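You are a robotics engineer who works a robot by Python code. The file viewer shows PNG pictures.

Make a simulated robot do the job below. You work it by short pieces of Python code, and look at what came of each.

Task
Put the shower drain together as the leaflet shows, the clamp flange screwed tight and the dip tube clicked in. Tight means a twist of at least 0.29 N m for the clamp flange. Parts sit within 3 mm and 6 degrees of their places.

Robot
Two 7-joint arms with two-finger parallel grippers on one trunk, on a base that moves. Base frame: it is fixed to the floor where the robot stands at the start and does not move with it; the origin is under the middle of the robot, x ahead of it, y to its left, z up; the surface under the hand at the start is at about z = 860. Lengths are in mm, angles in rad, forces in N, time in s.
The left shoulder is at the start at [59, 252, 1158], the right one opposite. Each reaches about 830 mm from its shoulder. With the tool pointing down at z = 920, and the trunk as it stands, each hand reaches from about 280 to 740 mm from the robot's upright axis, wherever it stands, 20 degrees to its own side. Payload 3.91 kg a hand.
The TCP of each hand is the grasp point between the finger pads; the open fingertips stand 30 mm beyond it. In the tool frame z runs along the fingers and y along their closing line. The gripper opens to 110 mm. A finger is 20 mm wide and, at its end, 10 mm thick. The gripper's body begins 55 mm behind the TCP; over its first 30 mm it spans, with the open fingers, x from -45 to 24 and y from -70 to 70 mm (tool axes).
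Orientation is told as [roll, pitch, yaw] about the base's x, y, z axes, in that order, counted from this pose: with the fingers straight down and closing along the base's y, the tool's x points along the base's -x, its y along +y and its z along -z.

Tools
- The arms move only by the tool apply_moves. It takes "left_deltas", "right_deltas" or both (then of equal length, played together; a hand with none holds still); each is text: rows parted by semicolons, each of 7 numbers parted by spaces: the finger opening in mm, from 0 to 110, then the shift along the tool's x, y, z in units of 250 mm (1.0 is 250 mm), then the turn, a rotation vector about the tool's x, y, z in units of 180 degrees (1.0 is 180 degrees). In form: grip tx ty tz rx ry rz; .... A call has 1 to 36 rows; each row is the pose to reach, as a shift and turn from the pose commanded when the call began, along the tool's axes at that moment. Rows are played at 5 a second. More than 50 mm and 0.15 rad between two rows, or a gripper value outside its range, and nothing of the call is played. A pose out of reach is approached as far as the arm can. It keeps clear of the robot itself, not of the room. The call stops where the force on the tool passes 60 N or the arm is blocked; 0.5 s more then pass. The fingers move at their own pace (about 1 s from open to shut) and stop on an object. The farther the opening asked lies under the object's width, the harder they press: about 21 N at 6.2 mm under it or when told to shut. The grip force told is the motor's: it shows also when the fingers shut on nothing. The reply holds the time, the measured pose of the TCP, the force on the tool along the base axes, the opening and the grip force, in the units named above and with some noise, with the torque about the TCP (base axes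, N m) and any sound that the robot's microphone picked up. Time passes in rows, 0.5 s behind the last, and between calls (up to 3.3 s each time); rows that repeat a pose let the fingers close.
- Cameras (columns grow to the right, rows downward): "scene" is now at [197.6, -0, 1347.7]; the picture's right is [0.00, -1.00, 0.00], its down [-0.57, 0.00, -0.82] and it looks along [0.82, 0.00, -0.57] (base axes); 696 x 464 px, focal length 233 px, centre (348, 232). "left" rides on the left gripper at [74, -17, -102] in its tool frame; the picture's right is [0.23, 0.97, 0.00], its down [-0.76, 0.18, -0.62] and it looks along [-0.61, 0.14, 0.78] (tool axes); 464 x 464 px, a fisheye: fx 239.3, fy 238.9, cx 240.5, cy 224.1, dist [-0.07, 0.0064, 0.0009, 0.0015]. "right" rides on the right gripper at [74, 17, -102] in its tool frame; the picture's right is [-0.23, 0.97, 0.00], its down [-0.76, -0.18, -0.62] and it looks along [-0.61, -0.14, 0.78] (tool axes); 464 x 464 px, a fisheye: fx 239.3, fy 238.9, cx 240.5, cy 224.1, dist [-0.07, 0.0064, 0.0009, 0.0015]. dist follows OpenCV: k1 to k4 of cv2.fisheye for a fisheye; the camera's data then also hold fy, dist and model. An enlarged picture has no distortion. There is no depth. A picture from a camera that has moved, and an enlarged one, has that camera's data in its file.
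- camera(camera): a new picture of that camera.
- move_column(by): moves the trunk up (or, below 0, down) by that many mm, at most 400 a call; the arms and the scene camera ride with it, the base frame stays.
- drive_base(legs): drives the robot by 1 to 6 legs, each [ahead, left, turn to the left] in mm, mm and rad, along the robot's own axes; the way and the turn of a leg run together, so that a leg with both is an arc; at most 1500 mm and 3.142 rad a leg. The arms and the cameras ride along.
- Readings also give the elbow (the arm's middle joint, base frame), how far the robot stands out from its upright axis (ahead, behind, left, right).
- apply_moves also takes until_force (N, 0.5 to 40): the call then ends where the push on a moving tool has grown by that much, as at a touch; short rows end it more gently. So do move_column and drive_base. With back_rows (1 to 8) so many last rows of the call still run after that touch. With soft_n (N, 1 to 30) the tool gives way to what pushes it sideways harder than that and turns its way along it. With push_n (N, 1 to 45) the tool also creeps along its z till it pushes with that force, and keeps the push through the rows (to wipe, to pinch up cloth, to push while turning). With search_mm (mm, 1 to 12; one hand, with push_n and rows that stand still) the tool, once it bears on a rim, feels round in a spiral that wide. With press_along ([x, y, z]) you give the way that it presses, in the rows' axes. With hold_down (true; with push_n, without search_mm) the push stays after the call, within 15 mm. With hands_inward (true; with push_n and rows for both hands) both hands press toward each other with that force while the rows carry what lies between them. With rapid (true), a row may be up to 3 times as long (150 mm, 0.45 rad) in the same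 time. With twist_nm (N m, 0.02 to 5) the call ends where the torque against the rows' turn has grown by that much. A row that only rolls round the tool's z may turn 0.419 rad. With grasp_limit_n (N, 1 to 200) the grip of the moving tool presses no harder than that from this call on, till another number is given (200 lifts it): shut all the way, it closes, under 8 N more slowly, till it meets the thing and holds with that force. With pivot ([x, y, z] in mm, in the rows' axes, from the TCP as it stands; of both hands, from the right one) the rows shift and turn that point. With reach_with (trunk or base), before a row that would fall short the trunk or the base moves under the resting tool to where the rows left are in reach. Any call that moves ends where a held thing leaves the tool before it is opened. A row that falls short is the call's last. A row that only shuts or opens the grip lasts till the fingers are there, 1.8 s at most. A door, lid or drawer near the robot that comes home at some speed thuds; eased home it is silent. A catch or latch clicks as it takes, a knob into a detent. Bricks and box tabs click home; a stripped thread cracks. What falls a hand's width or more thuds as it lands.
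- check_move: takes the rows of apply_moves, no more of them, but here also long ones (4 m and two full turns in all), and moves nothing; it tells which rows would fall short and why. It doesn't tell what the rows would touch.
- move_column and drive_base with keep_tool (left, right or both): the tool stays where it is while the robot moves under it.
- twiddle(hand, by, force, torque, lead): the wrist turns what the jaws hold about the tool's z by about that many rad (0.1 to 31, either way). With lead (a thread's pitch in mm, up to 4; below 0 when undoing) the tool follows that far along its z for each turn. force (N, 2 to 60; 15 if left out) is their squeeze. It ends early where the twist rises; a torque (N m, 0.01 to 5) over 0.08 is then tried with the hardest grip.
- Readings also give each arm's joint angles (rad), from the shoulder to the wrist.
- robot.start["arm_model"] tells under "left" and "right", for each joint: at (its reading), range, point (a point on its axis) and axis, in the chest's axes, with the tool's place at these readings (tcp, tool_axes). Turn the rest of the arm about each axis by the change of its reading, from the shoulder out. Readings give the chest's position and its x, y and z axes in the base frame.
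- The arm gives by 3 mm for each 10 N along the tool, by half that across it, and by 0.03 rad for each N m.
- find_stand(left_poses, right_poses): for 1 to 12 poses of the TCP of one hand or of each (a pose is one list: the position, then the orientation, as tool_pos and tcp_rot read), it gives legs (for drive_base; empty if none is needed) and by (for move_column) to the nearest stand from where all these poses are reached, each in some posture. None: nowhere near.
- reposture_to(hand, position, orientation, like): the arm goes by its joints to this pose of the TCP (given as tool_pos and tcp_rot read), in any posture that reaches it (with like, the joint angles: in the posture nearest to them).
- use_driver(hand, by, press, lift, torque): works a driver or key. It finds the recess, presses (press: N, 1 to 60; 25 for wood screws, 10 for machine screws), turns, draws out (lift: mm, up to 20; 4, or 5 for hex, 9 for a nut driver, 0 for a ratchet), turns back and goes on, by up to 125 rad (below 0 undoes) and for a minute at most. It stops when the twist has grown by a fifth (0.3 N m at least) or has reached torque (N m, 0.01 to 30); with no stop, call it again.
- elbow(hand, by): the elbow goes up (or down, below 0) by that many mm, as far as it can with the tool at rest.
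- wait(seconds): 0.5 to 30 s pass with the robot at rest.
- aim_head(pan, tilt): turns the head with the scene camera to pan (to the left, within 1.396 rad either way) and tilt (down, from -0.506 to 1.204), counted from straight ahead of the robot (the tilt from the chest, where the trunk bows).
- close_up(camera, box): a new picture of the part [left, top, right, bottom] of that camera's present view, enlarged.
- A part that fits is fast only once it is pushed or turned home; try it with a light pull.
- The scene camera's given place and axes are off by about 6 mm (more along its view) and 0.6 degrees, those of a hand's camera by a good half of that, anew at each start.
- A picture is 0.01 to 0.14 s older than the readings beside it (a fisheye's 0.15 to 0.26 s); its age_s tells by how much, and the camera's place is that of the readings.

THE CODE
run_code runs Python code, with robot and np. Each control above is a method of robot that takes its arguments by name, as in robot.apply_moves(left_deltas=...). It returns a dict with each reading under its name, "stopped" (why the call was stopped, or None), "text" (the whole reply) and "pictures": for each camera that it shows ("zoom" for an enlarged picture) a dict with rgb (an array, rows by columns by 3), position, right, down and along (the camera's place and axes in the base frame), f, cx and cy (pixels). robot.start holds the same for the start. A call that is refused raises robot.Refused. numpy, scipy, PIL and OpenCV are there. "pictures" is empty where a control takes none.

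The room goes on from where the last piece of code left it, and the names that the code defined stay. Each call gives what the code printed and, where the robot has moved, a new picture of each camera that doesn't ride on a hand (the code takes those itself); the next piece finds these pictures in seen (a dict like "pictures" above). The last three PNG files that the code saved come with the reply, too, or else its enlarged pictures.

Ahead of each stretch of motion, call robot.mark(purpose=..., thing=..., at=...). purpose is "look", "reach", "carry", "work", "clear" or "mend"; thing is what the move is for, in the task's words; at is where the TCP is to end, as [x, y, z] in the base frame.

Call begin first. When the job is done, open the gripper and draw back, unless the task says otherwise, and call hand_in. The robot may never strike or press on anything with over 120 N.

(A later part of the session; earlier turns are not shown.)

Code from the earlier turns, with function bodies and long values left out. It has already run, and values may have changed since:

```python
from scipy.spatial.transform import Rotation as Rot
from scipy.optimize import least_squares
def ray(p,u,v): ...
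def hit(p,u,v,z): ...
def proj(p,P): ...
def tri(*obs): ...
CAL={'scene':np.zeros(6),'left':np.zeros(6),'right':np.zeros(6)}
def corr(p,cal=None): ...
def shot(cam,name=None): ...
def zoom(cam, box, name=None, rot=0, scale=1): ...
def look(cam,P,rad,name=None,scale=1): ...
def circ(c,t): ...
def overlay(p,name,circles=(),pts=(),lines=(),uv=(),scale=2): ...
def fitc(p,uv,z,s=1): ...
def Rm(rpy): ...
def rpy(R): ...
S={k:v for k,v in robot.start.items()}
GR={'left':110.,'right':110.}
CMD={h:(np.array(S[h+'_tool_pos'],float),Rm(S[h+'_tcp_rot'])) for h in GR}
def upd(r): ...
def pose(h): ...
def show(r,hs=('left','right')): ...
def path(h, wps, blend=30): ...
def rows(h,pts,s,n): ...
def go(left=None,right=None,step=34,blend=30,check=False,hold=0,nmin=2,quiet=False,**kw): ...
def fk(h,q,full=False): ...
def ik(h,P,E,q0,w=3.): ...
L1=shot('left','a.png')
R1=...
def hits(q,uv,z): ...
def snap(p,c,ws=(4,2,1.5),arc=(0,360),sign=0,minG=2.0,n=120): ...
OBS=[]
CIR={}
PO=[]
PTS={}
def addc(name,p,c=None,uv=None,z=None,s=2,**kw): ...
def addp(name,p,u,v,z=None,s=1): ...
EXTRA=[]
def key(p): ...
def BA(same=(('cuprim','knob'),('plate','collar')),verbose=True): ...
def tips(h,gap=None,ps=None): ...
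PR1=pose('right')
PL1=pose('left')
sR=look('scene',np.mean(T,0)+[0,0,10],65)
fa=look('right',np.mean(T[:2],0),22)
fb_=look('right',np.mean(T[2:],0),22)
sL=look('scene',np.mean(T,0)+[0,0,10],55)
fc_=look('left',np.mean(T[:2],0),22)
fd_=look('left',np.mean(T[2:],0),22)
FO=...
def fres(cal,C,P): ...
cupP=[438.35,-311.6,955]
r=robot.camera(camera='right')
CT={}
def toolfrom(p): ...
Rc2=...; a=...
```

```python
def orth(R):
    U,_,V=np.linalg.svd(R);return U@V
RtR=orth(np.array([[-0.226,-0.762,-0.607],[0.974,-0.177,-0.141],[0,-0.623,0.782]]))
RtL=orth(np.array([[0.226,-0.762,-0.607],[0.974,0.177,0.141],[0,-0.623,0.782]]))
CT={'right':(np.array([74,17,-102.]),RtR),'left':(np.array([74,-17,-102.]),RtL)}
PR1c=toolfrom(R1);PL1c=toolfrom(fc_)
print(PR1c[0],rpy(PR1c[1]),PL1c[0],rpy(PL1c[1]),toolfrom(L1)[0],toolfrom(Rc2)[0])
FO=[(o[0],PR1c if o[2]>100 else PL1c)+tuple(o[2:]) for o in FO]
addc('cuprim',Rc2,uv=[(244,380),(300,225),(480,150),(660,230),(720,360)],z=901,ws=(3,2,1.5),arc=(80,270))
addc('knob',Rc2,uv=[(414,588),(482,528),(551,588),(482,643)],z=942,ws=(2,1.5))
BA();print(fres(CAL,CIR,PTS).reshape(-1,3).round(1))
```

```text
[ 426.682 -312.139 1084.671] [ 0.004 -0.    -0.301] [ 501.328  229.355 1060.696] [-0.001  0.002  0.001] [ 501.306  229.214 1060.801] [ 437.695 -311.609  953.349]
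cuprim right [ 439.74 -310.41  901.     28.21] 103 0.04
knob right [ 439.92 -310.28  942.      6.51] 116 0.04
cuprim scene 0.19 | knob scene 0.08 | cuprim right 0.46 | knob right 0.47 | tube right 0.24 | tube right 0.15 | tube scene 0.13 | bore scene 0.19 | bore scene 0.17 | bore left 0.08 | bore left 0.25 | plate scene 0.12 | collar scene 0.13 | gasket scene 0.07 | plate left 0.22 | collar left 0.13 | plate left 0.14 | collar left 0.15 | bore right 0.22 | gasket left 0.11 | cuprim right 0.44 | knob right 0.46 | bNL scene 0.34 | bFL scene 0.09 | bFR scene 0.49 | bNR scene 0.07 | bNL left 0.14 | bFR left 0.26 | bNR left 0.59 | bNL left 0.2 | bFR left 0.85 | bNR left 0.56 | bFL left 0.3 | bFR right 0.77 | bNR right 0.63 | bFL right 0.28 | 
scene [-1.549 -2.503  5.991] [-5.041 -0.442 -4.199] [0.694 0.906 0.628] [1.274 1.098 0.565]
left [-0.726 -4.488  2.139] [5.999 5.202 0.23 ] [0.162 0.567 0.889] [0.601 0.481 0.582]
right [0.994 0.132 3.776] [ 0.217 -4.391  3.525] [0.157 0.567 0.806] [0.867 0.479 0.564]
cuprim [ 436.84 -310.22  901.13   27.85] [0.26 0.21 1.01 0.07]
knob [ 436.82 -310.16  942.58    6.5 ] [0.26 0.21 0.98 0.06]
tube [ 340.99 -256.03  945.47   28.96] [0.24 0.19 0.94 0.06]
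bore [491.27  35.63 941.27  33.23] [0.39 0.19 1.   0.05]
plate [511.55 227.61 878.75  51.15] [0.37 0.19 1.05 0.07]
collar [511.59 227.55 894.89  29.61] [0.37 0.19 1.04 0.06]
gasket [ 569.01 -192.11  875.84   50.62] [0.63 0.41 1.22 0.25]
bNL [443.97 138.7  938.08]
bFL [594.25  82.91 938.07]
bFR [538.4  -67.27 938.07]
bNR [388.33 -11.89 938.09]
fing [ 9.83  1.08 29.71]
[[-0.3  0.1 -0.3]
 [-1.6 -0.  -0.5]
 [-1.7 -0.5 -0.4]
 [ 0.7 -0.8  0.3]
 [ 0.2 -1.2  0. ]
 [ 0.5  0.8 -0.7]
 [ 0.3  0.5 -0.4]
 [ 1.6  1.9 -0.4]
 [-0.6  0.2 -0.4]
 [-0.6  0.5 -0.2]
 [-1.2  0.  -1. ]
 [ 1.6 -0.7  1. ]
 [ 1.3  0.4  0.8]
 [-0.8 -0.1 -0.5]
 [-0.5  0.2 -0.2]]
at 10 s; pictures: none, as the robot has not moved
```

```python
ST={}
STL=[]
def stkey(p):
    if 'st' not in p:
        for i,(c,P,A) in enumerate(STL):
            if c==p['cam'] and np.linalg.norm(P-p['position'])<0.45 and np.linalg.norm(A-p['along'])<0.002: p['st']=i;break
        else:
            STL.append((p['cam'],np.array(p['position']),np.array(p['along'])));p['st']=len(STL)-1
    return p['st']
def pert(p,c):
    Rc=orth(np.stack([p['right'],p['down'],p['along']],1).astype(float))
    q=dict(p); q['position']=np.array(p['position'])+Rc@c[:3]
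    Rn=Rc@Rot.from_rotvec(c[3:]).as_matrix()
    q['right'],q['down'],q['along']=Rn[:,0],Rn[:,1],Rn[:,2]
    return q
def stc(p,cal=None):
    k=stkey(p);st=cal['ST'] if cal and 'ST' in cal else ST
    return pert(p,st[k]) if k in st else p
def corr(p,cal=None): return pert(stc(p,cal),(cal or CAL)[p['cam']])
def tool(p,cal=None): return toolfrom(stc(p,cal))
FO=[(o[0],R1 if o[2]>100 else fc_)+tuple(o[2:]) for o in FO]
FO+=[(Rc2,Rc2,33.5,1,1,618,376),(Rc2,Rc2,33.5,1,-1,281,452)]
def fres(cal,C,P):
    w,dl,ln=P['fing'];res=[(w-10)/0.5,(dl-1)/1.5,(ln-30)/0.5]
    for p,hp,g,sx,sy,u,v in FO:
        Pp,R=tool(hp,cal)
        X=Pp+R@np.array([sx*w,sy*(g/2+dl),ln]);o,d=ray(corr(p,cal),u/2,v/2)
        res+=list(np.cross(d,X-o)/(0.4 if p['cam']=='scene' else 0.2))
    return np.array(res)
EXTRA[:]=[fres]
SAME=[('cuprim','knob'),('plate','collar')]
def BA(verbose=True,det=False):
    cn=list(CIR);pn=list(PTS);cams=['scene','left','right']
    sn=sorted({stkey(o[1]) for o in OBS+PO}|{stkey(o[0]) for o in FO}|{stkey(o[1]) for o in FO})
    x0=np.r_[np.concatenate([CAL[c] for c in cams]),np.concatenate([CIR[n] for n in cn]),np.concatenate([PTS[n] for n in pn]),np.concatenate([ST.get(k,np.zeros(6)) for k in sn])]
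    o2=18+4*len(cn);o3=o2+3*len(pn)
    def un(x):
        cal={c:x[6*i:6*i+6] for i,c in enumerate(cams)};cal['ST']={k:x[o3+6*i:o3+6*i+6] for i,k in enumerate(sn)}
        return cal,{n:x[18+4*i:22+4*i] for i,n in enumerate(cn)},{n:x[o2+3*i:o2+3+3*i] for i,n in enumerate(pn)}
    def f(x,det=False):
        cal,C,P=un(x);res=[]
        for n,p,uv in OBS:
            X=hits(corr(p,cal),uv,C[n][2]);e=np.hypot(X[:,0]-C[n][0],X[:,1]-C[n][1])-C[n][3]
            res.append(e/0.12*np.sqrt(4/len(e)))
            if det: print(n,p['cam'],round(float(np.sqrt((e**2).mean())),2),end=' | ')
        for n,p,uv in PO:
            o,d=ray(corr(p,cal),*uv);e=np.cross(d,P[n]-o);res.append(e/0.4)
            if det: print(n,p['cam'],round(float(np.linalg.norm(e)),2),end=' | ')
        for c in cams:
            k=1 if c=='scene' else 0.55
            res.append(cal[c]/(k*np.array([4,4,6,.007,.007,.007])))
        for k in sn: res.append(cal['ST'][k]/(np.array([.7,.7,.7,.002,.002,.002])*(0.3 if STL[k][0]=='scene' else 1)))
        for a,b in SAME: res.append((C[a][:2]-C[b][:2])/0.1)
        zs=np.array([P[n][2] for n in ('bNL','bFL','bFR','bNR')]);res.append((zs-zs.mean())/0.1)
        for g in EXTRA: res.append(np.atleast_1d(g(cal,C,P)))
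        return np.concatenate(res)
    r=least_squares(f,x0,x_scale='jac',max_nfev=8);cal,C,P=un(r.x);ST.update(cal.pop('ST'));CAL.update(cal);CIR.update(C);PTS.update(P)
    sd_=np.sqrt(np.diag(np.linalg.pinv(r.jac.T@r.jac)));sc_,sC,sP=un(sd_)
    if det: f(r.x,True);print()
    if verbose:
        for c in cams: print(c,cal[c][:3],cal[c][3:]*1000,sc_[c][:3],sc_[c][3:]*1000)
        for k in sn: print(k,STL[k][0],STL[k][1],ST[k][:3].round(1),(ST[k][3:]*1000).round(1))
        for n in cn: print(n,C[n].round(2),sC[n].round(2))
        for n in pn: print(n,P[n].round(2))
BA(det=True)
a=tool(Rc2);print(a[0],rpy(a[1]),'knob in tool',a[1].T@(CIR['knob'][:3]-a[0]))
```

```text
cuprim scene 0.06 | knob scene 0.05 | cuprim right 0.06 | knob right 0.06 | tube right 0.04 | tube right 0.06 | tube scene 0.06 | bore scene 0.09 | bore scene 0.06 | bore left 0.07 | bore left 0.14 | plate scene 0.08 | collar scene 0.06 | gasket scene 0.05 | plate left 0.07 | collar left 0.06 | plate left 0.07 | collar left 0.06 | bore right 0.17 | gasket left 0.09 | cuprim right 0.05 | knob right 0.06 | bNL scene 0.16 | bFL scene 0.08 | bFR scene 0.09 | bNR scene 0.33 | bNL left 0.28 | bFR left 0.36 | bNR left 0.25 | bNL left 0.33 | bFR left 0.86 | bNR left 0.46 | bFL left 0.39 | bFR right 0.65 | bNR right 0.79 | bFL right 0.39 | 
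scene [-2.605 -0.553  6.941] [-1.499  1.803 -5.682] [0.738 0.814 0.708] [1.482 1.361 1.088]
left [ 0.296 -5.036  3.518] [ 3.13  -0.565 -0.288] [0.294 0.408 0.607] [1.747 1.739 1.31 ]
right [0.775 0.265 3.433] [-0.936 -3.535  3.211] [0.272 0.413 0.56 ] [1.843 1.586 1.213]
0 scene [ 197.6   -0.  1347.7] [-0. -0.  0.] [-0.  0. -0.]
1 right [ 360.9 -274.3 1186.7] [0.4 0.5 0. ] [-0.2  1.2  1.5]
2 right [ 156.9 -447.1 1305.1] [0.2 0.  0.3] [-0.2 -1.5 -0.9]
3 left [ 221.1   41.3 1314.1] [ 0.3 -0.2 -0.7] [1.3 1.5 0.9]
4 left [ 427.6  212.4 1162.9] [-0.2 -0.4  0. ] [-0.4 -2.   0.1]
5 right [ 372.2 -273.6 1055.5] [-0.2 -0.1  0.2] [-0.4 -0.1  0.1]
cuprim [ 437.74 -310.43  900.74   28.06] [0.49 0.47 0.8  0.07]
knob [ 437.74 -310.41  941.91    6.52] [0.48 0.46 0.75 0.04]
tube [ 341.79 -255.91  944.61   29.05] [0.44 0.42 0.73 0.05]
bore [491.53  35.19 941.08  33.24] [0.59 0.47 0.83 0.06]
plate [512.47 226.62 878.24  51.06] [0.7  0.7  0.89 0.11]
collar [512.49 226.59 894.32  29.57] [0.69 0.69 0.87 0.07]
gasket [ 567.81 -191.34  878.88   50.15] [0.95 0.6  1.29 0.2 ]
bNL [444.41 138.26 937.97]
bFL [594.45  82.26 937.98]
bFR [538.49 -67.85 938.  ]
bNR [388.54 -12.03 937.97]
fing [ 9.82  0.91 29.7 ]
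[ 437.684 -311.912  953.144] [-0.005  0.003 -0.292] knob in tool [ 0.351  1.514 11.228]
at 10 s; pictures: none, as the robot has not moved
```

```python
def grip(h,g,**kw):
    r=upd(robot.apply_moves(**{h+'_deltas':'%.2f 0 0 0 0 0 0'%g},**kw));GR[h]=g;return r
def go(left=None,right=None,step=34,blend=30,check=False,hold=0,nmin=2,quiet=False,pre=None,post=None,**kw):
    W={h:w for h,w in (('left',left),('right',right)) if w}
    old=dict(GR)
    if pre: GR.update(pre)
    PS={h:path(h,w,blend) for h,w in W.items()}
    n=max(nmin,int(np.ceil(max(s[-1] for _,s in PS.values())/step)))
    args={}
    for h,(p,s) in PS.items():
        t=rows(h,p,s,n);last=t.split('; ')[-1]
        if pre: t='%.2f 0 0 0 0 0 0; '%GR[h]+t
        if post:
            last='%.2f '%post.get(h,W[h][-1][2])+last.split(' ',1)[1];t+='; '+last
        args[h+'_deltas']=t+('; '+last)*hold
    GR.update(old)
    if check:
        r=robot.check_move(**args); print(n,'rows:',r['text']); return r
    r=upd(robot.apply_moves(**args,**kw))
    for h,w in W.items():
        GR[h]=(post or {}).get(h,w[-1][2])
        if r['stopped'] or any(k in kw for k in ('push_n','soft_n')): CMD[h]=tool(shot(h))
        else: CMD[h]=(np.array(w[-1][0],float),Rm(w[-1][1]))
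    if not quiet: show(r,tuple(W))
    return r
def show(r,hs=('left','right')):
    other=[h for h in ('left','right') if h not in hs]
    for l in r['text'].split('\n'):
        if any(l.startswith(o+'_') for o in other): continue
        if l.startswith(('stands out','chest','head pan','trunk travel','robot x')) or '_elbow' in l: continue
        print(l)
CMD['right']=tool(Rc2)
E=[0,0,-0.295]
r=go(right=[([437.75,-310.4,953.2],E,26)],nmin=1,post={'right':0})
assert 9<S['right_finger_gap']<14
w=[([437.75,-310.4,1080],E,0),([491.5,35.2,1080],[0,0,-0.1],0),([491.5,35.2,1048],[0,0,-0.1],0)]
c=go(right=w,check=True,blend=50)
if 'every row' in c['text']:
    robot.mark(purpose='carry',thing='trap cup',at=[491.5,35.2,962])
    r=go(right=w,blend=50)
    Rd1=look('right',[491.5,35.2,965],55);Ld2=look('left',[491.5,35.2,970],45);sd3=look('scene',[491.5,35.2,970],60)
    t=tool(Rd1);print(t[0],rpy(t[1]))
    cs=[CIR['bore'],np.r_[t[0]+t[1]@[0,0,52.4],28],np.r_[t[0]+t[1]@[0,0,94],28]]
    overlay(Rd1,'a.png',cs);overlay(Ld2,'b.png',cs);overlay(sd3,'c.png',cs)
```

```text
time: 11.0
right_tool_pos: [438.0, -311.0, 954.0]
right_tcp_rot: [-0.004, -0.005, -0.301]
right_force: [0.0, -0.4, 0.3]
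right_moment: [0.03, -0.03, 0.02]
right_finger_gap: 11.6
right_grip_force: 21.0
right_joint angles: [2.018, 1.121, -1.627, 2.056, -1.592, 1.531, -1.906]
right joints allow a turn about the tool's z of: [4.887, -1.047]
15 rows: every row is in reach
time: 13.1
right_tool_pos: [457.1, -186.9, 1081.7]
right_tcp_rot: [-0.003, 0.001, -0.224]
right_force: [-0.7, -0.2, -0.7]
right_moment: [0.03, 0.02, 0.01]
right_finger_gap: 0.0
right_grip_force: 15.7
right_joint angles: [2.225, 0.742, -1.501, 1.901, -1.342, 1.726, -1.731]
right joints allow a turn about the tool's z of: [5.061, -1.222]
heard: thud
stopped in row 8 (right hand): the held thing left the tool; the commanded pose is now the measured one
[ 456.504 -186.039 1080.757] [-0.002 -0.    -0.229]
at 13 s; pictures: scene, a.png, b.png, c.png
```

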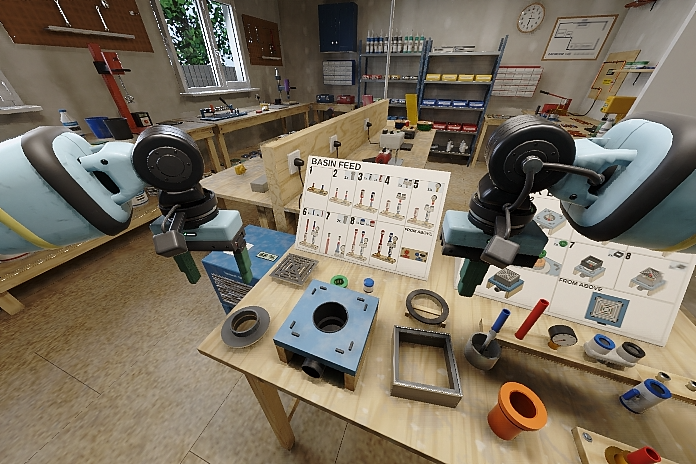

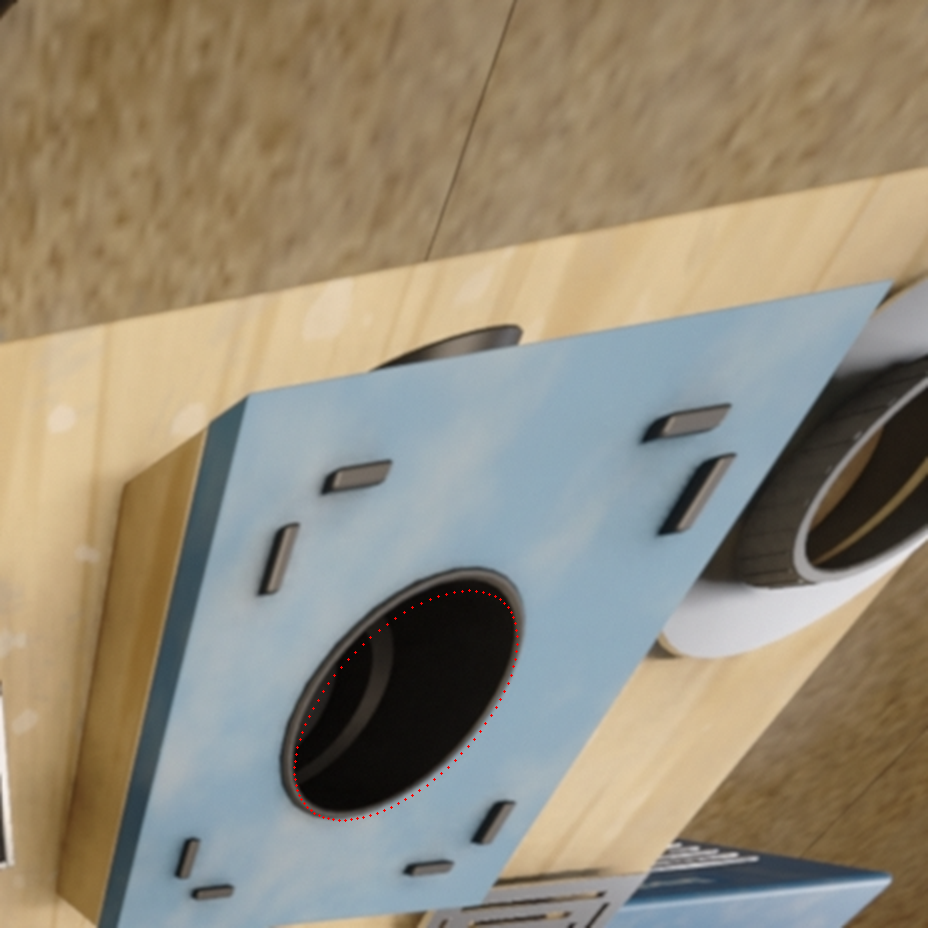

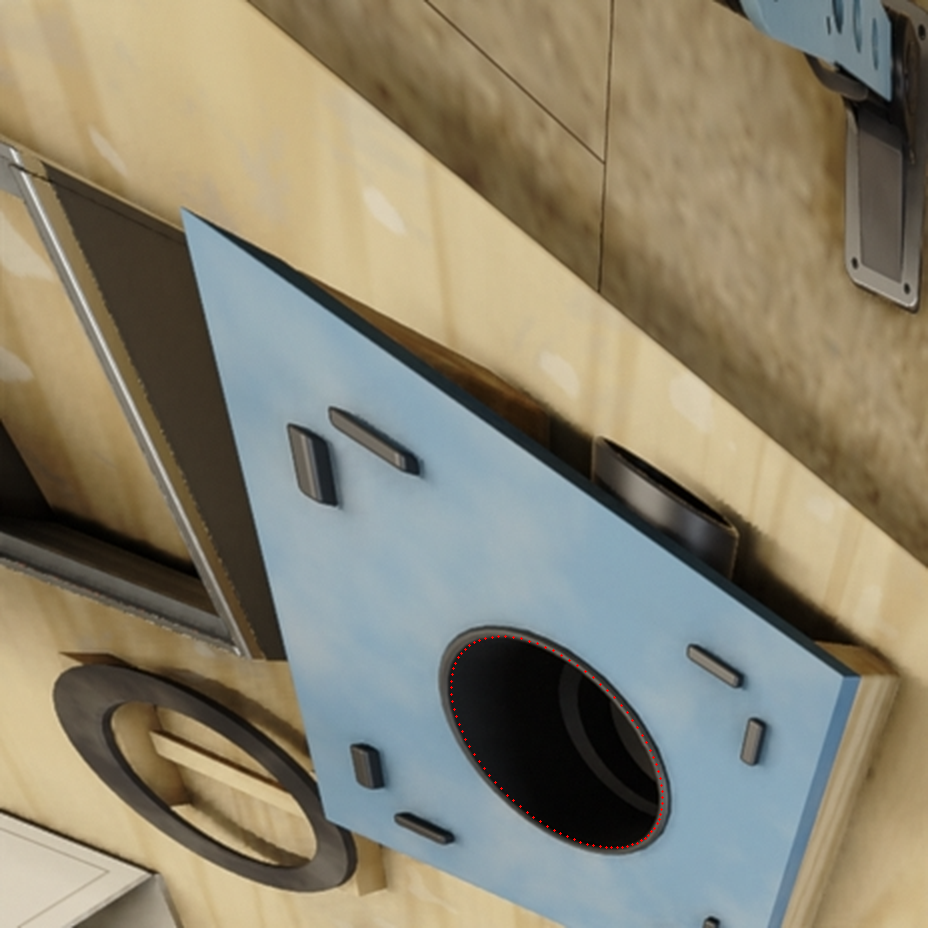

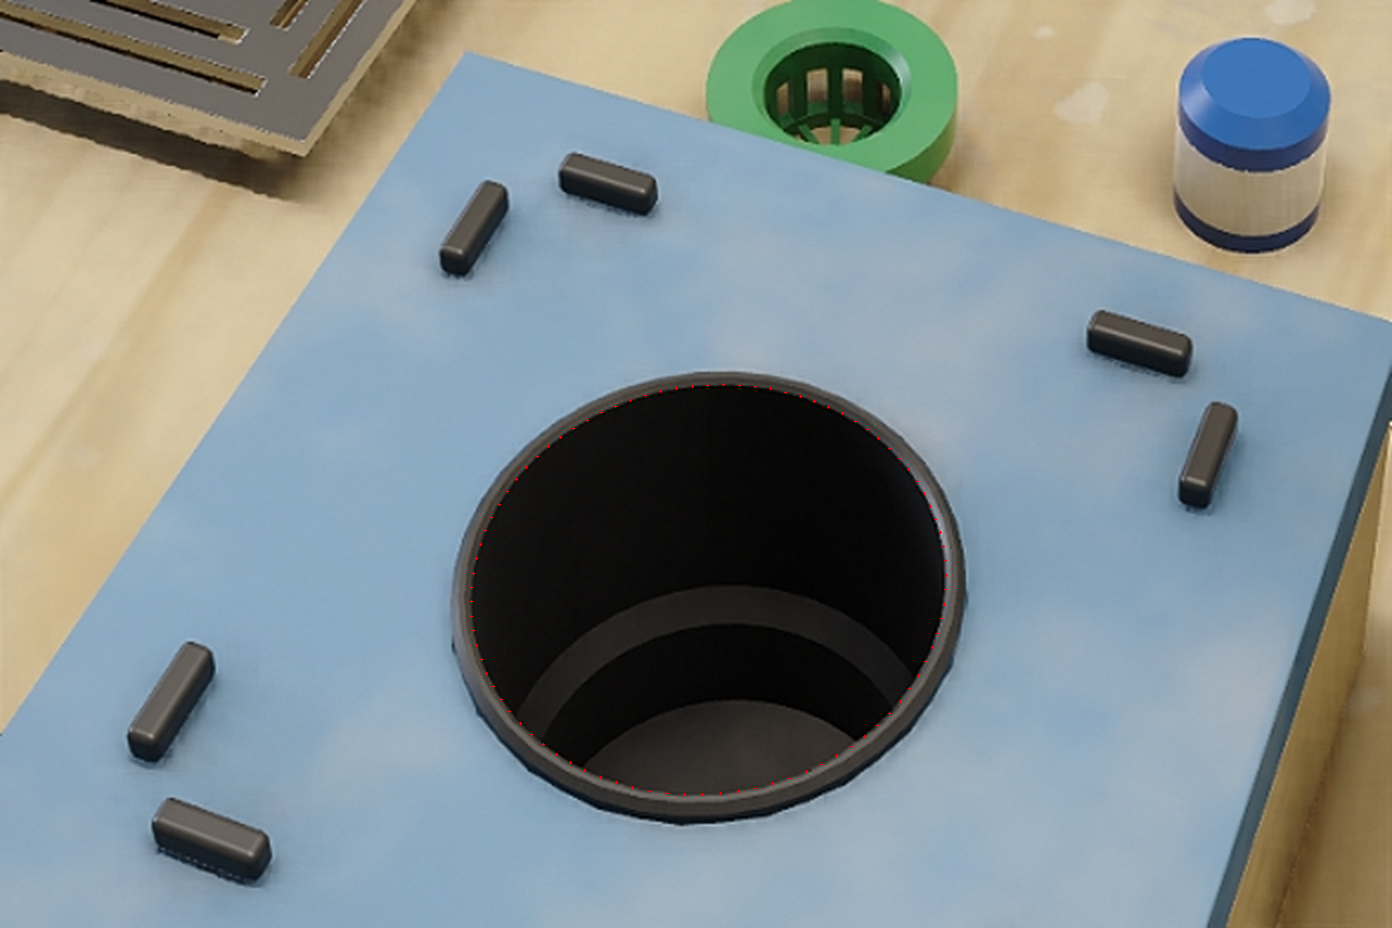

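```python
sc2=look('scene',[450,-270,900],70,'a.png',2)
Rc3=look('right',[450,-270,905],50,'b.png',2)
zoom('scene',[560,190,696,350],'c.png',scale=2)
print(GR, rows('right',*path('right',w,50),4))
```

```text
{'left': 84, 'right': 0} 0.00 -0.02817 -0.35412 0.00281 -0.00040 0.00010 0.01482; 0.00 0.00444 0.09037 0.00287 -0.00057 0.00011 -0.00532; 0.00 0.04473 0.62874 0.00189 -0.00057 0.00009 -0.02927; 0.00 0.06460 0.89387 0.12941 -0.00057 0.00008 -0.04106
at 13 s; pictures: a.png, b.png, c.png
```

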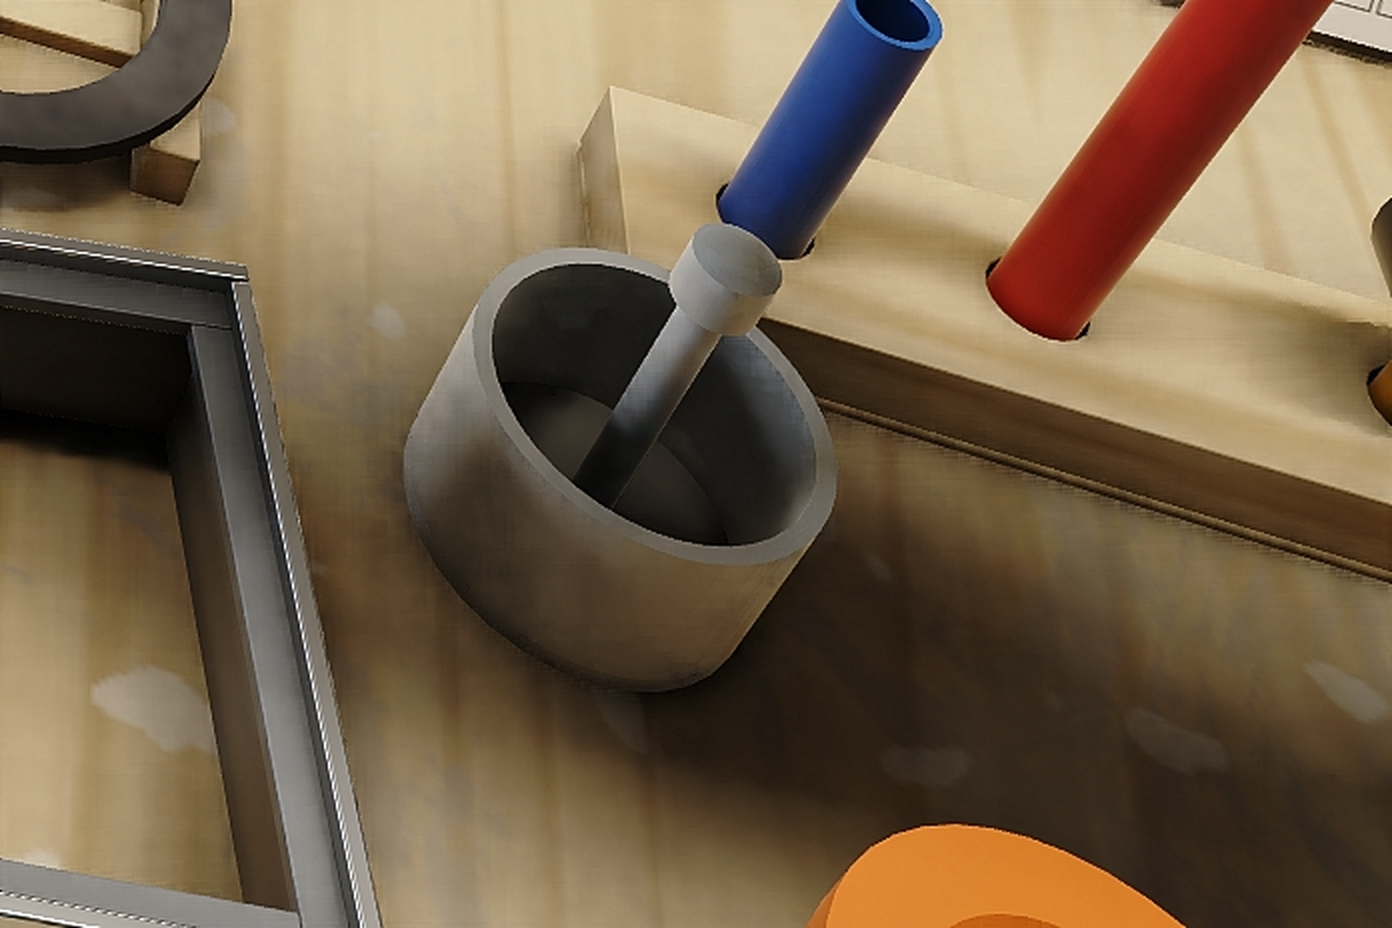

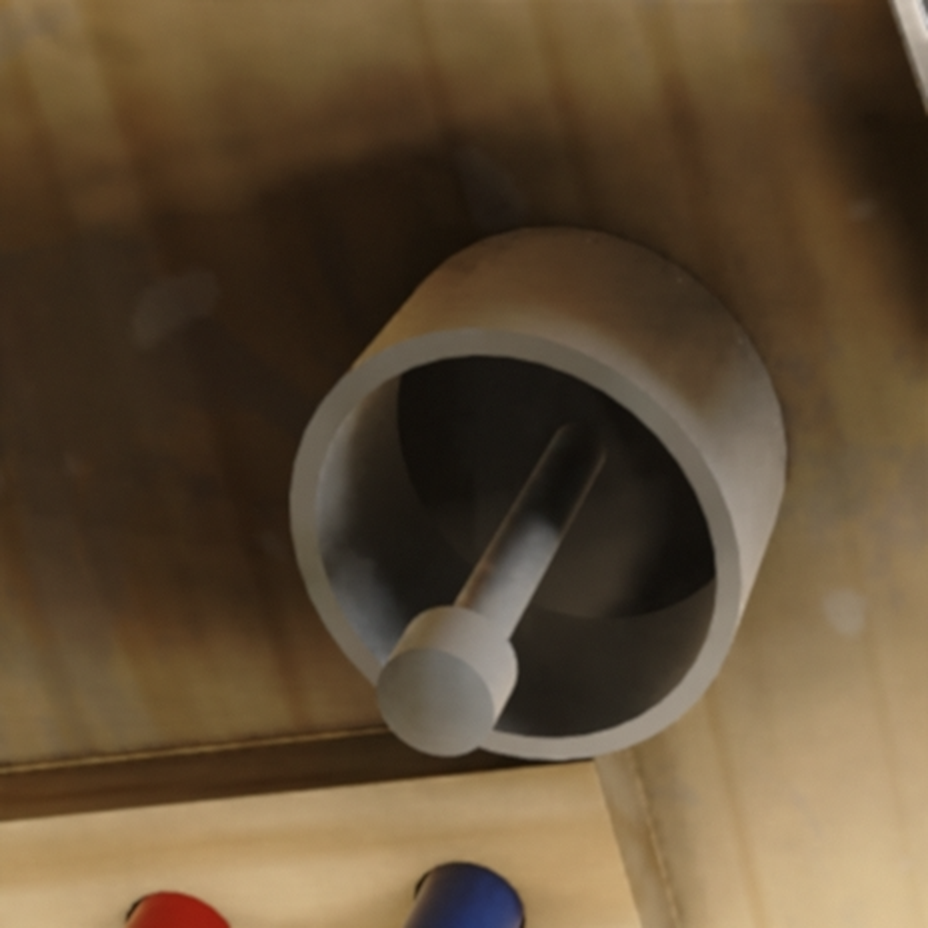

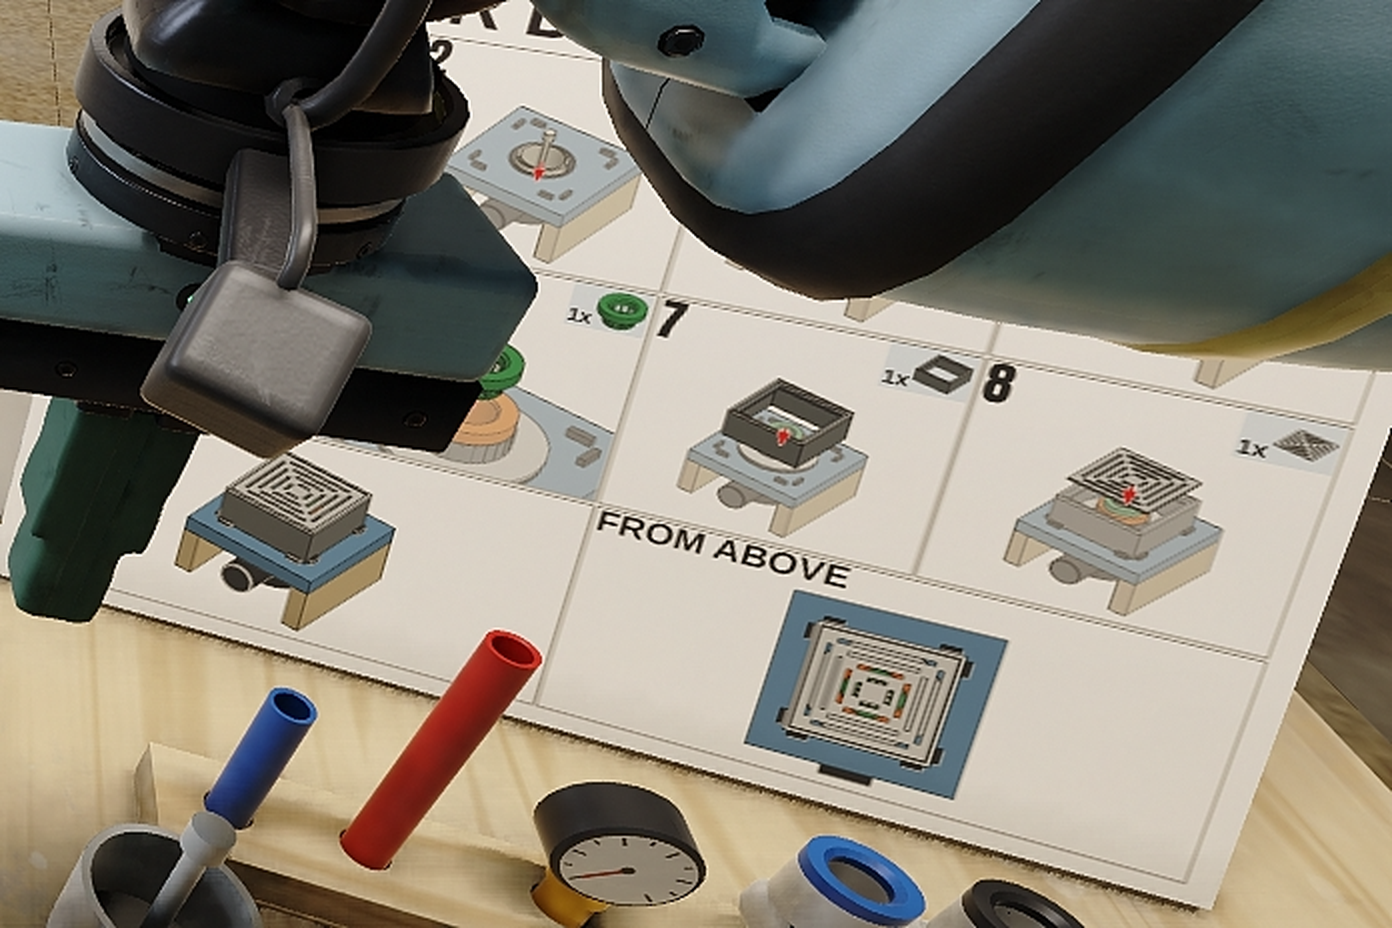

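```python
c1=snap(sc2,fitc(sc2,[(472,335),(575,248),(836,480),(730,564),(560,495)],900.74,2)[0],ws=(3,2,1.5));print(c1[0],c1[2])
c2=snap(sc2,fitc(sc2,[(691,247),(720,223),(782,276),(755,297)],941.9,2)[0],ws=(2,1.5));print(c2[0],c2[2])
c3=snap(Rc3,fitc(Rc3,[(290,510),(480,327),(741,590),(560,760)],900.74,2)[0],ws=(3,2,1.5));print(c3[0],c3[2])
c4=snap(Rc3,fitc(Rc3,[(378,695),(430,649),(494,708),(445,756)],941.9,2)[0],ws=(2,1.5));print(c4[0],c4[2])
print(snap(Rd1,CIR['bore']+[-2,0,0,0],ws=(4,2,1.5),sign=1)[0], snap(sd3,CIR['bore'],ws=(2,1.5),sign=1)[0])
xy=c1[0][:2]
robot.mark(purpose='mend',thing='trap cup',at=[xy[0],xy[1],940])
E=[0,0,-0.15]
r=go(right=[([xy[0],xy[1],1010],E,34),([xy[0],xy[1],940],E,34)],step=22)
Rc4=look('right',[xy[0],xy[1],925],45);t=tool(Rc4);print(t[0],rpy(t[1]))
overlay(Rc4,'a.png',[c1[0],c2[0]],pts=tips('right',ps=t))
```

```text
[ 455.576 -270.944  900.74    28.038] 0.08
[ 455.654 -270.985  941.9      6.531] 0.06
[ 455.54  -274.638  900.74    28.091] 0.09
[ 455.764 -275.171  941.9      6.546] 0.06
[488.163  34.781 941.084  33.583] [491.437  35.24  941.084  33.236]
time: 15.2
right_tool_pos: [458.8, -271.1, 940.6]
right_tcp_rot: [-0.001, 0.001, -0.152]
right_force: [0.1, 0.0, 0.2]
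right_moment: [0.0, -0.06, -0.01]
right_finger_gap: 33.9
right_grip_force: 0.1
right_joint angles: [1.981, 0.984, -1.625, 1.983, -1.609, 1.51, -1.99]
right joints allow a turn about the tool's z of: [4.887, -0.873]
[ 456.967 -270.592  940.981] [-0.001  0.002 -0.152]
at 15 s; pictures: scene, a.png
```

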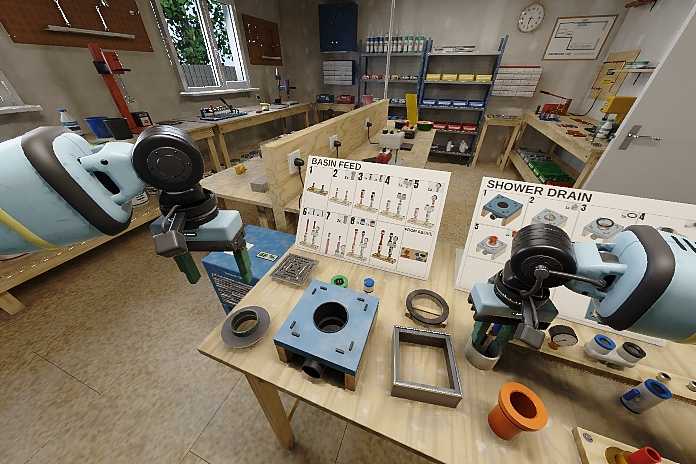

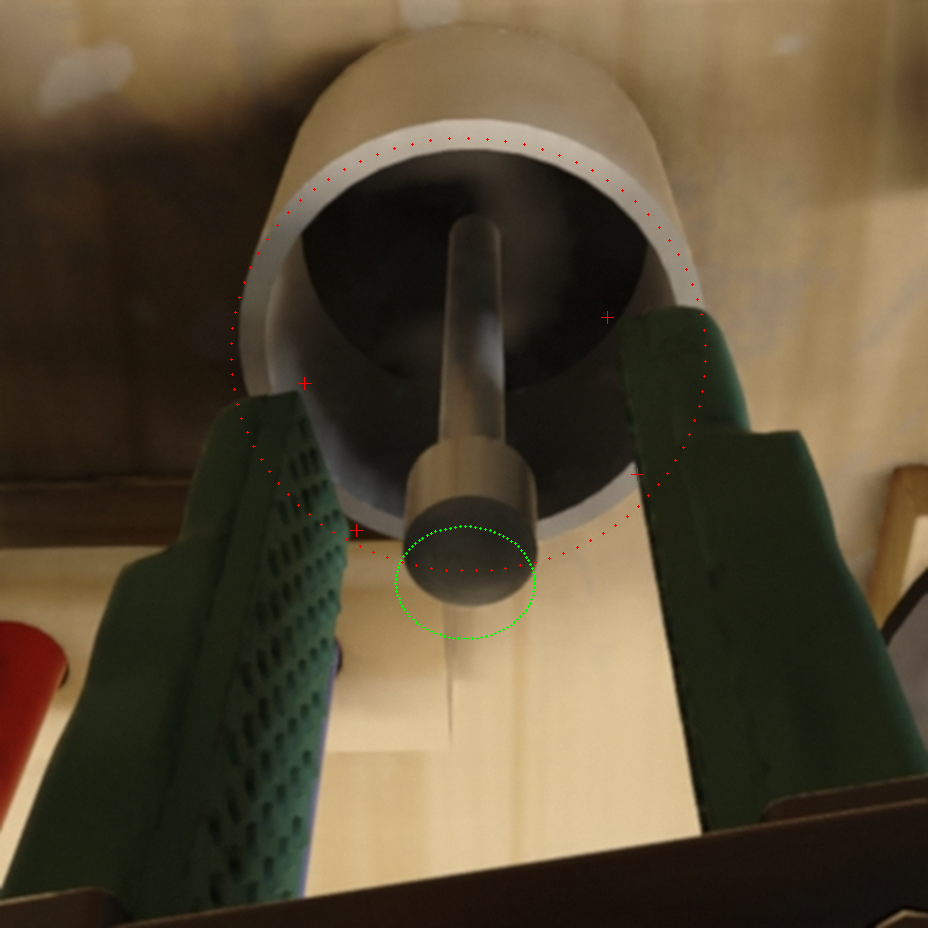

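```python
def cupm(p):
    a=snap(p,fitc(p,[(240,340),(300,195),(470,118),(640,195),(702,300)],900.74,2)[0],ws=(8,3,1.5),arc=(80,270),sign=-1)
    return a[0],a[2]
print(cupm(Rc4),Rc4['age_s'])
p=look('right',[xy[0],xy[1],925],45);print(cupm(p),p['age_s'],tool(p)[0])
r=upd(robot.wait(seconds=0.5));show(r,('right',))
Rc5=look('right',[xy[0],xy[1],925],45);t=tool(Rc5);print(cupm(Rc5),t[0],rpy(t[1]))
overlay(Rc5,'a.png',[c1[0],c2[0]],pts=tips('right',ps=t))
p=look('scene',[xy[0],xy[1],925],45);overlay(p,'b.png',[c1[0],c2[0]],pts=tips('right',ps=t))
```

```text
(array([ 453.28 , -269.449,  900.74 ,   27.314]), 0.04) 0.219
(array([ 453.294, -269.456,  900.74 ,   27.327]), 0.05) 0.219 [ 456.967 -270.592  940.981]
time: 15.7
right_tool_pos: [458.6, -271.0, 940.7]
right_tcp_rot: [-0.001, 0.001, -0.152]
right_force: [0.9, 0.6, -0.2]
right_mean force: [0.03, 0.25, 0.05]
right_moment: [0.0, 0.01, -0.01]
right_finger_gap: 33.9
right_grip_force: 0.1
right_joint angles: [1.981, 0.986, -1.625, 1.984, -1.609, 1.51, -1.988]
(array([ 455.316, -270.484,  900.74 ,   28.234]), 0.07) [ 456.817 -270.477  941.011] [-0.001  0.001 -0.152]
at 16 s; pictures: scene, a.png, b.png
```

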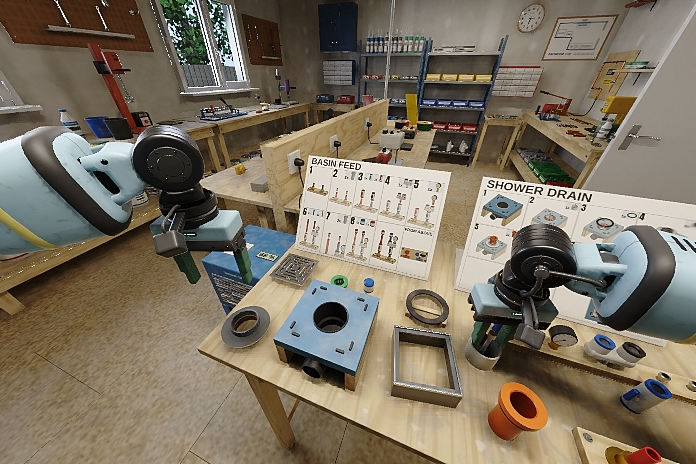

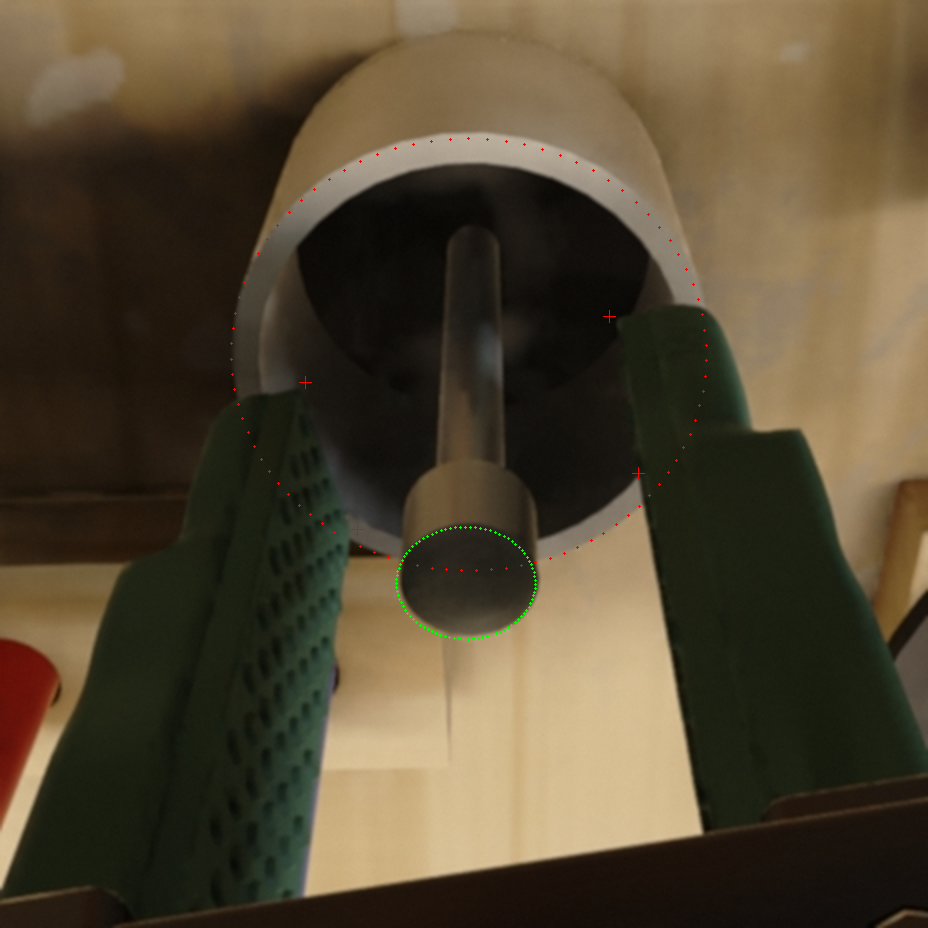

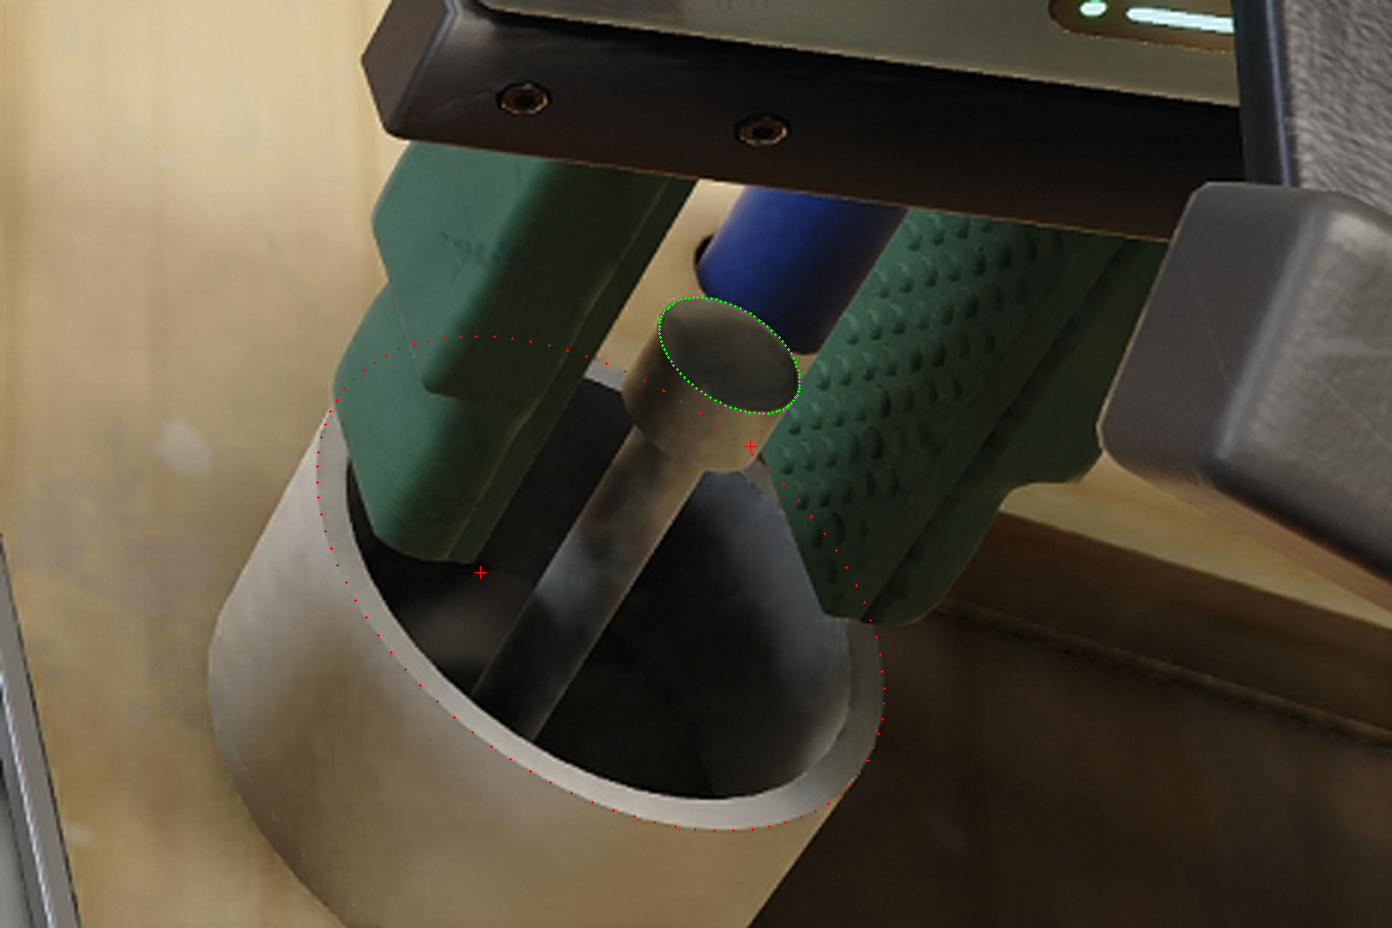

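```python
OBS[:]=[o for o in OBS if o[1] is not Rc2]
addc('cuprim2',sc2,c=c1[0],ws=(2,1.5));addc('knob2',sc2,c=c2[0],ws=(2,1.5))
addc('cuprim2',Rc5,ws=(4,2,1.5),arc=(80,270),sign=-1);addc('knob2',Rc5,ws=(2,1.5))
SAME.append(('cuprim2','knob2'))
EXTRA.append(lambda cal,C,P: np.r_[(C['cuprim2']-C['cuprim'])[2:],(C['knob2']-C['knob'])[2:]]/0.05)
FO+=[(p,Rc5,33.9,1,1,472,563),(p,Rc5,33.9,1,-1,824,614)]
BA()
CMD['right']=tool(Rc5);xy=CIR['knob2'][:2]
r=go(right=[([xy[0],xy[1],940.5],E,26)],nmin=1,post={'right':0},hold=1)
assert 9<S['right_finger_gap']<14
pa=zoom('right',[190,130,300,250],'a.png',scale=2)
robot.mark(purpose='carry',thing='trap cup',at=[491.5,35.2,945])
r=go(right=[([xy[0],xy[1],955],E,0)],step=6,hold=1)
pb=zoom('right',[190,130,300,250],'b.png',scale=2)
```

```text
cuprim2 scene [ 455.58 -270.94  900.74   28.04] 102 0.08
knob2 scene [ 455.65 -270.99  941.9     6.53] 115 0.06
cuprim2 right [ 455.31 -270.49  900.74   28.23] 92 0.07
knob2 right [ 455.38 -270.54  941.9     6.51] 113 0.04
scene [-2.685 -0.536  6.911] [-1.55   1.875 -5.595] [0.718 0.794 0.696] [1.373 1.311 1.057]
left [ 0.308 -5.036  3.58 ] [ 3.176 -0.651 -0.212] [0.293 0.407 0.587] [1.738 1.735 1.311]
right [0.768 0.254 3.531] [-0.874 -3.501  3.251] [0.267 0.41  0.541] [1.825 1.562 1.207]
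0 scene [ 197.6   -0.  1347.7] [ 0.  0. -0.] [-0.1  0.1 -0.1]
1 right [ 360.9 -274.3 1186.7] [ 0.4  0.4 -0.1] [-0.1  1.1  1.5]
2 right [ 156.9 -447.1 1305.1] [ 0.2 -0.1  0.2] [-0.1 -1.5 -0.7]
3 left [ 221.1   41.3 1314.1] [ 0.3 -0.2 -0.7] [1.4 1.5 1. ]
4 left [ 427.6  212.4 1162.9] [-0.2 -0.4 -0. ] [-0.3 -2.1  0.2]
5 right [ 372.2 -273.6 1055.5] [-0. -0.  0.] [-0. -0. -0.]
8 scene [ 197.4   -0.7 1347.4] [-0. -0.  0.] [ 0.1 -0.1  0. ]
9 right [ 386.6 -242.5 1043.1] [-0.1  0.2  0.5] [-0.7  0.   0.1]
cuprim [ 437.54 -310.4   900.8    28.04] [0.5  0.5  0.78 0.06]
knob [ 437.52 -310.37  942.01    6.53] [0.49 0.48 0.74 0.04]
tube [ 341.63 -255.9   944.64   29.05] [0.44 0.44 0.72 0.05]
bore [491.42  35.15 941.08  33.23] [0.59 0.47 0.82 0.06]
plate [512.37 226.55 878.24  51.05] [0.69 0.69 0.89 0.11]
collar [512.39 226.52 894.32  29.56] [0.69 0.68 0.87 0.07]
gasket [ 567.64 -191.39  878.87   50.15] [0.95 0.62 1.27 0.2 ]
cuprim2 [ 455.51 -270.72  900.8    28.05] [0.52 0.48 0.78 0.06]
knob2 [ 455.54 -270.72  942.01    6.52] [0.52 0.48 0.74 0.04]
bNL [444.32 138.22 937.97]
bFL [594.32  82.2  937.98]
bFR [538.35 -67.88 938.  ]
bNR [388.44 -12.04 937.96]
fing [ 9.81  0.88 29.7 ]
time: 16.5
right_tool_pos: [456.1, -270.5, 940.0]
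right_tcp_rot: [0.0, 0.0, -0.144]
right_force: [0.0, 1.2, 0.1]
right_mean force: [0.03, -0.39, -0.08]
right_moment: [0.01, -0.02, -0.03]
right_finger_gap: 12.0
right_grip_force: 20.6
right_joint angles: [1.979, 0.99, -1.625, 1.991, -1.613, 1.508, -1.993]
right joints allow a turn about the tool's z of: [4.887, -0.873]
time: 17.4
right_tool_pos: [455.3, -271.4, 954.8]
right_tcp_rot: [0.0, 0.0, -0.144]
right_force: [0.0, 0.4, -0.6]
right_moment: [0.01, -0.03, -0.01]
right_finger_gap: 12.0
right_grip_force: 20.3
right_joint angles: [2.002, 0.991, -1.606, 1.995, -1.587, 1.538, -1.993]
right joints allow a turn about the tool's z of: [4.887, -0.873]
at 17 s; pictures: scene, a.png, b.png
```

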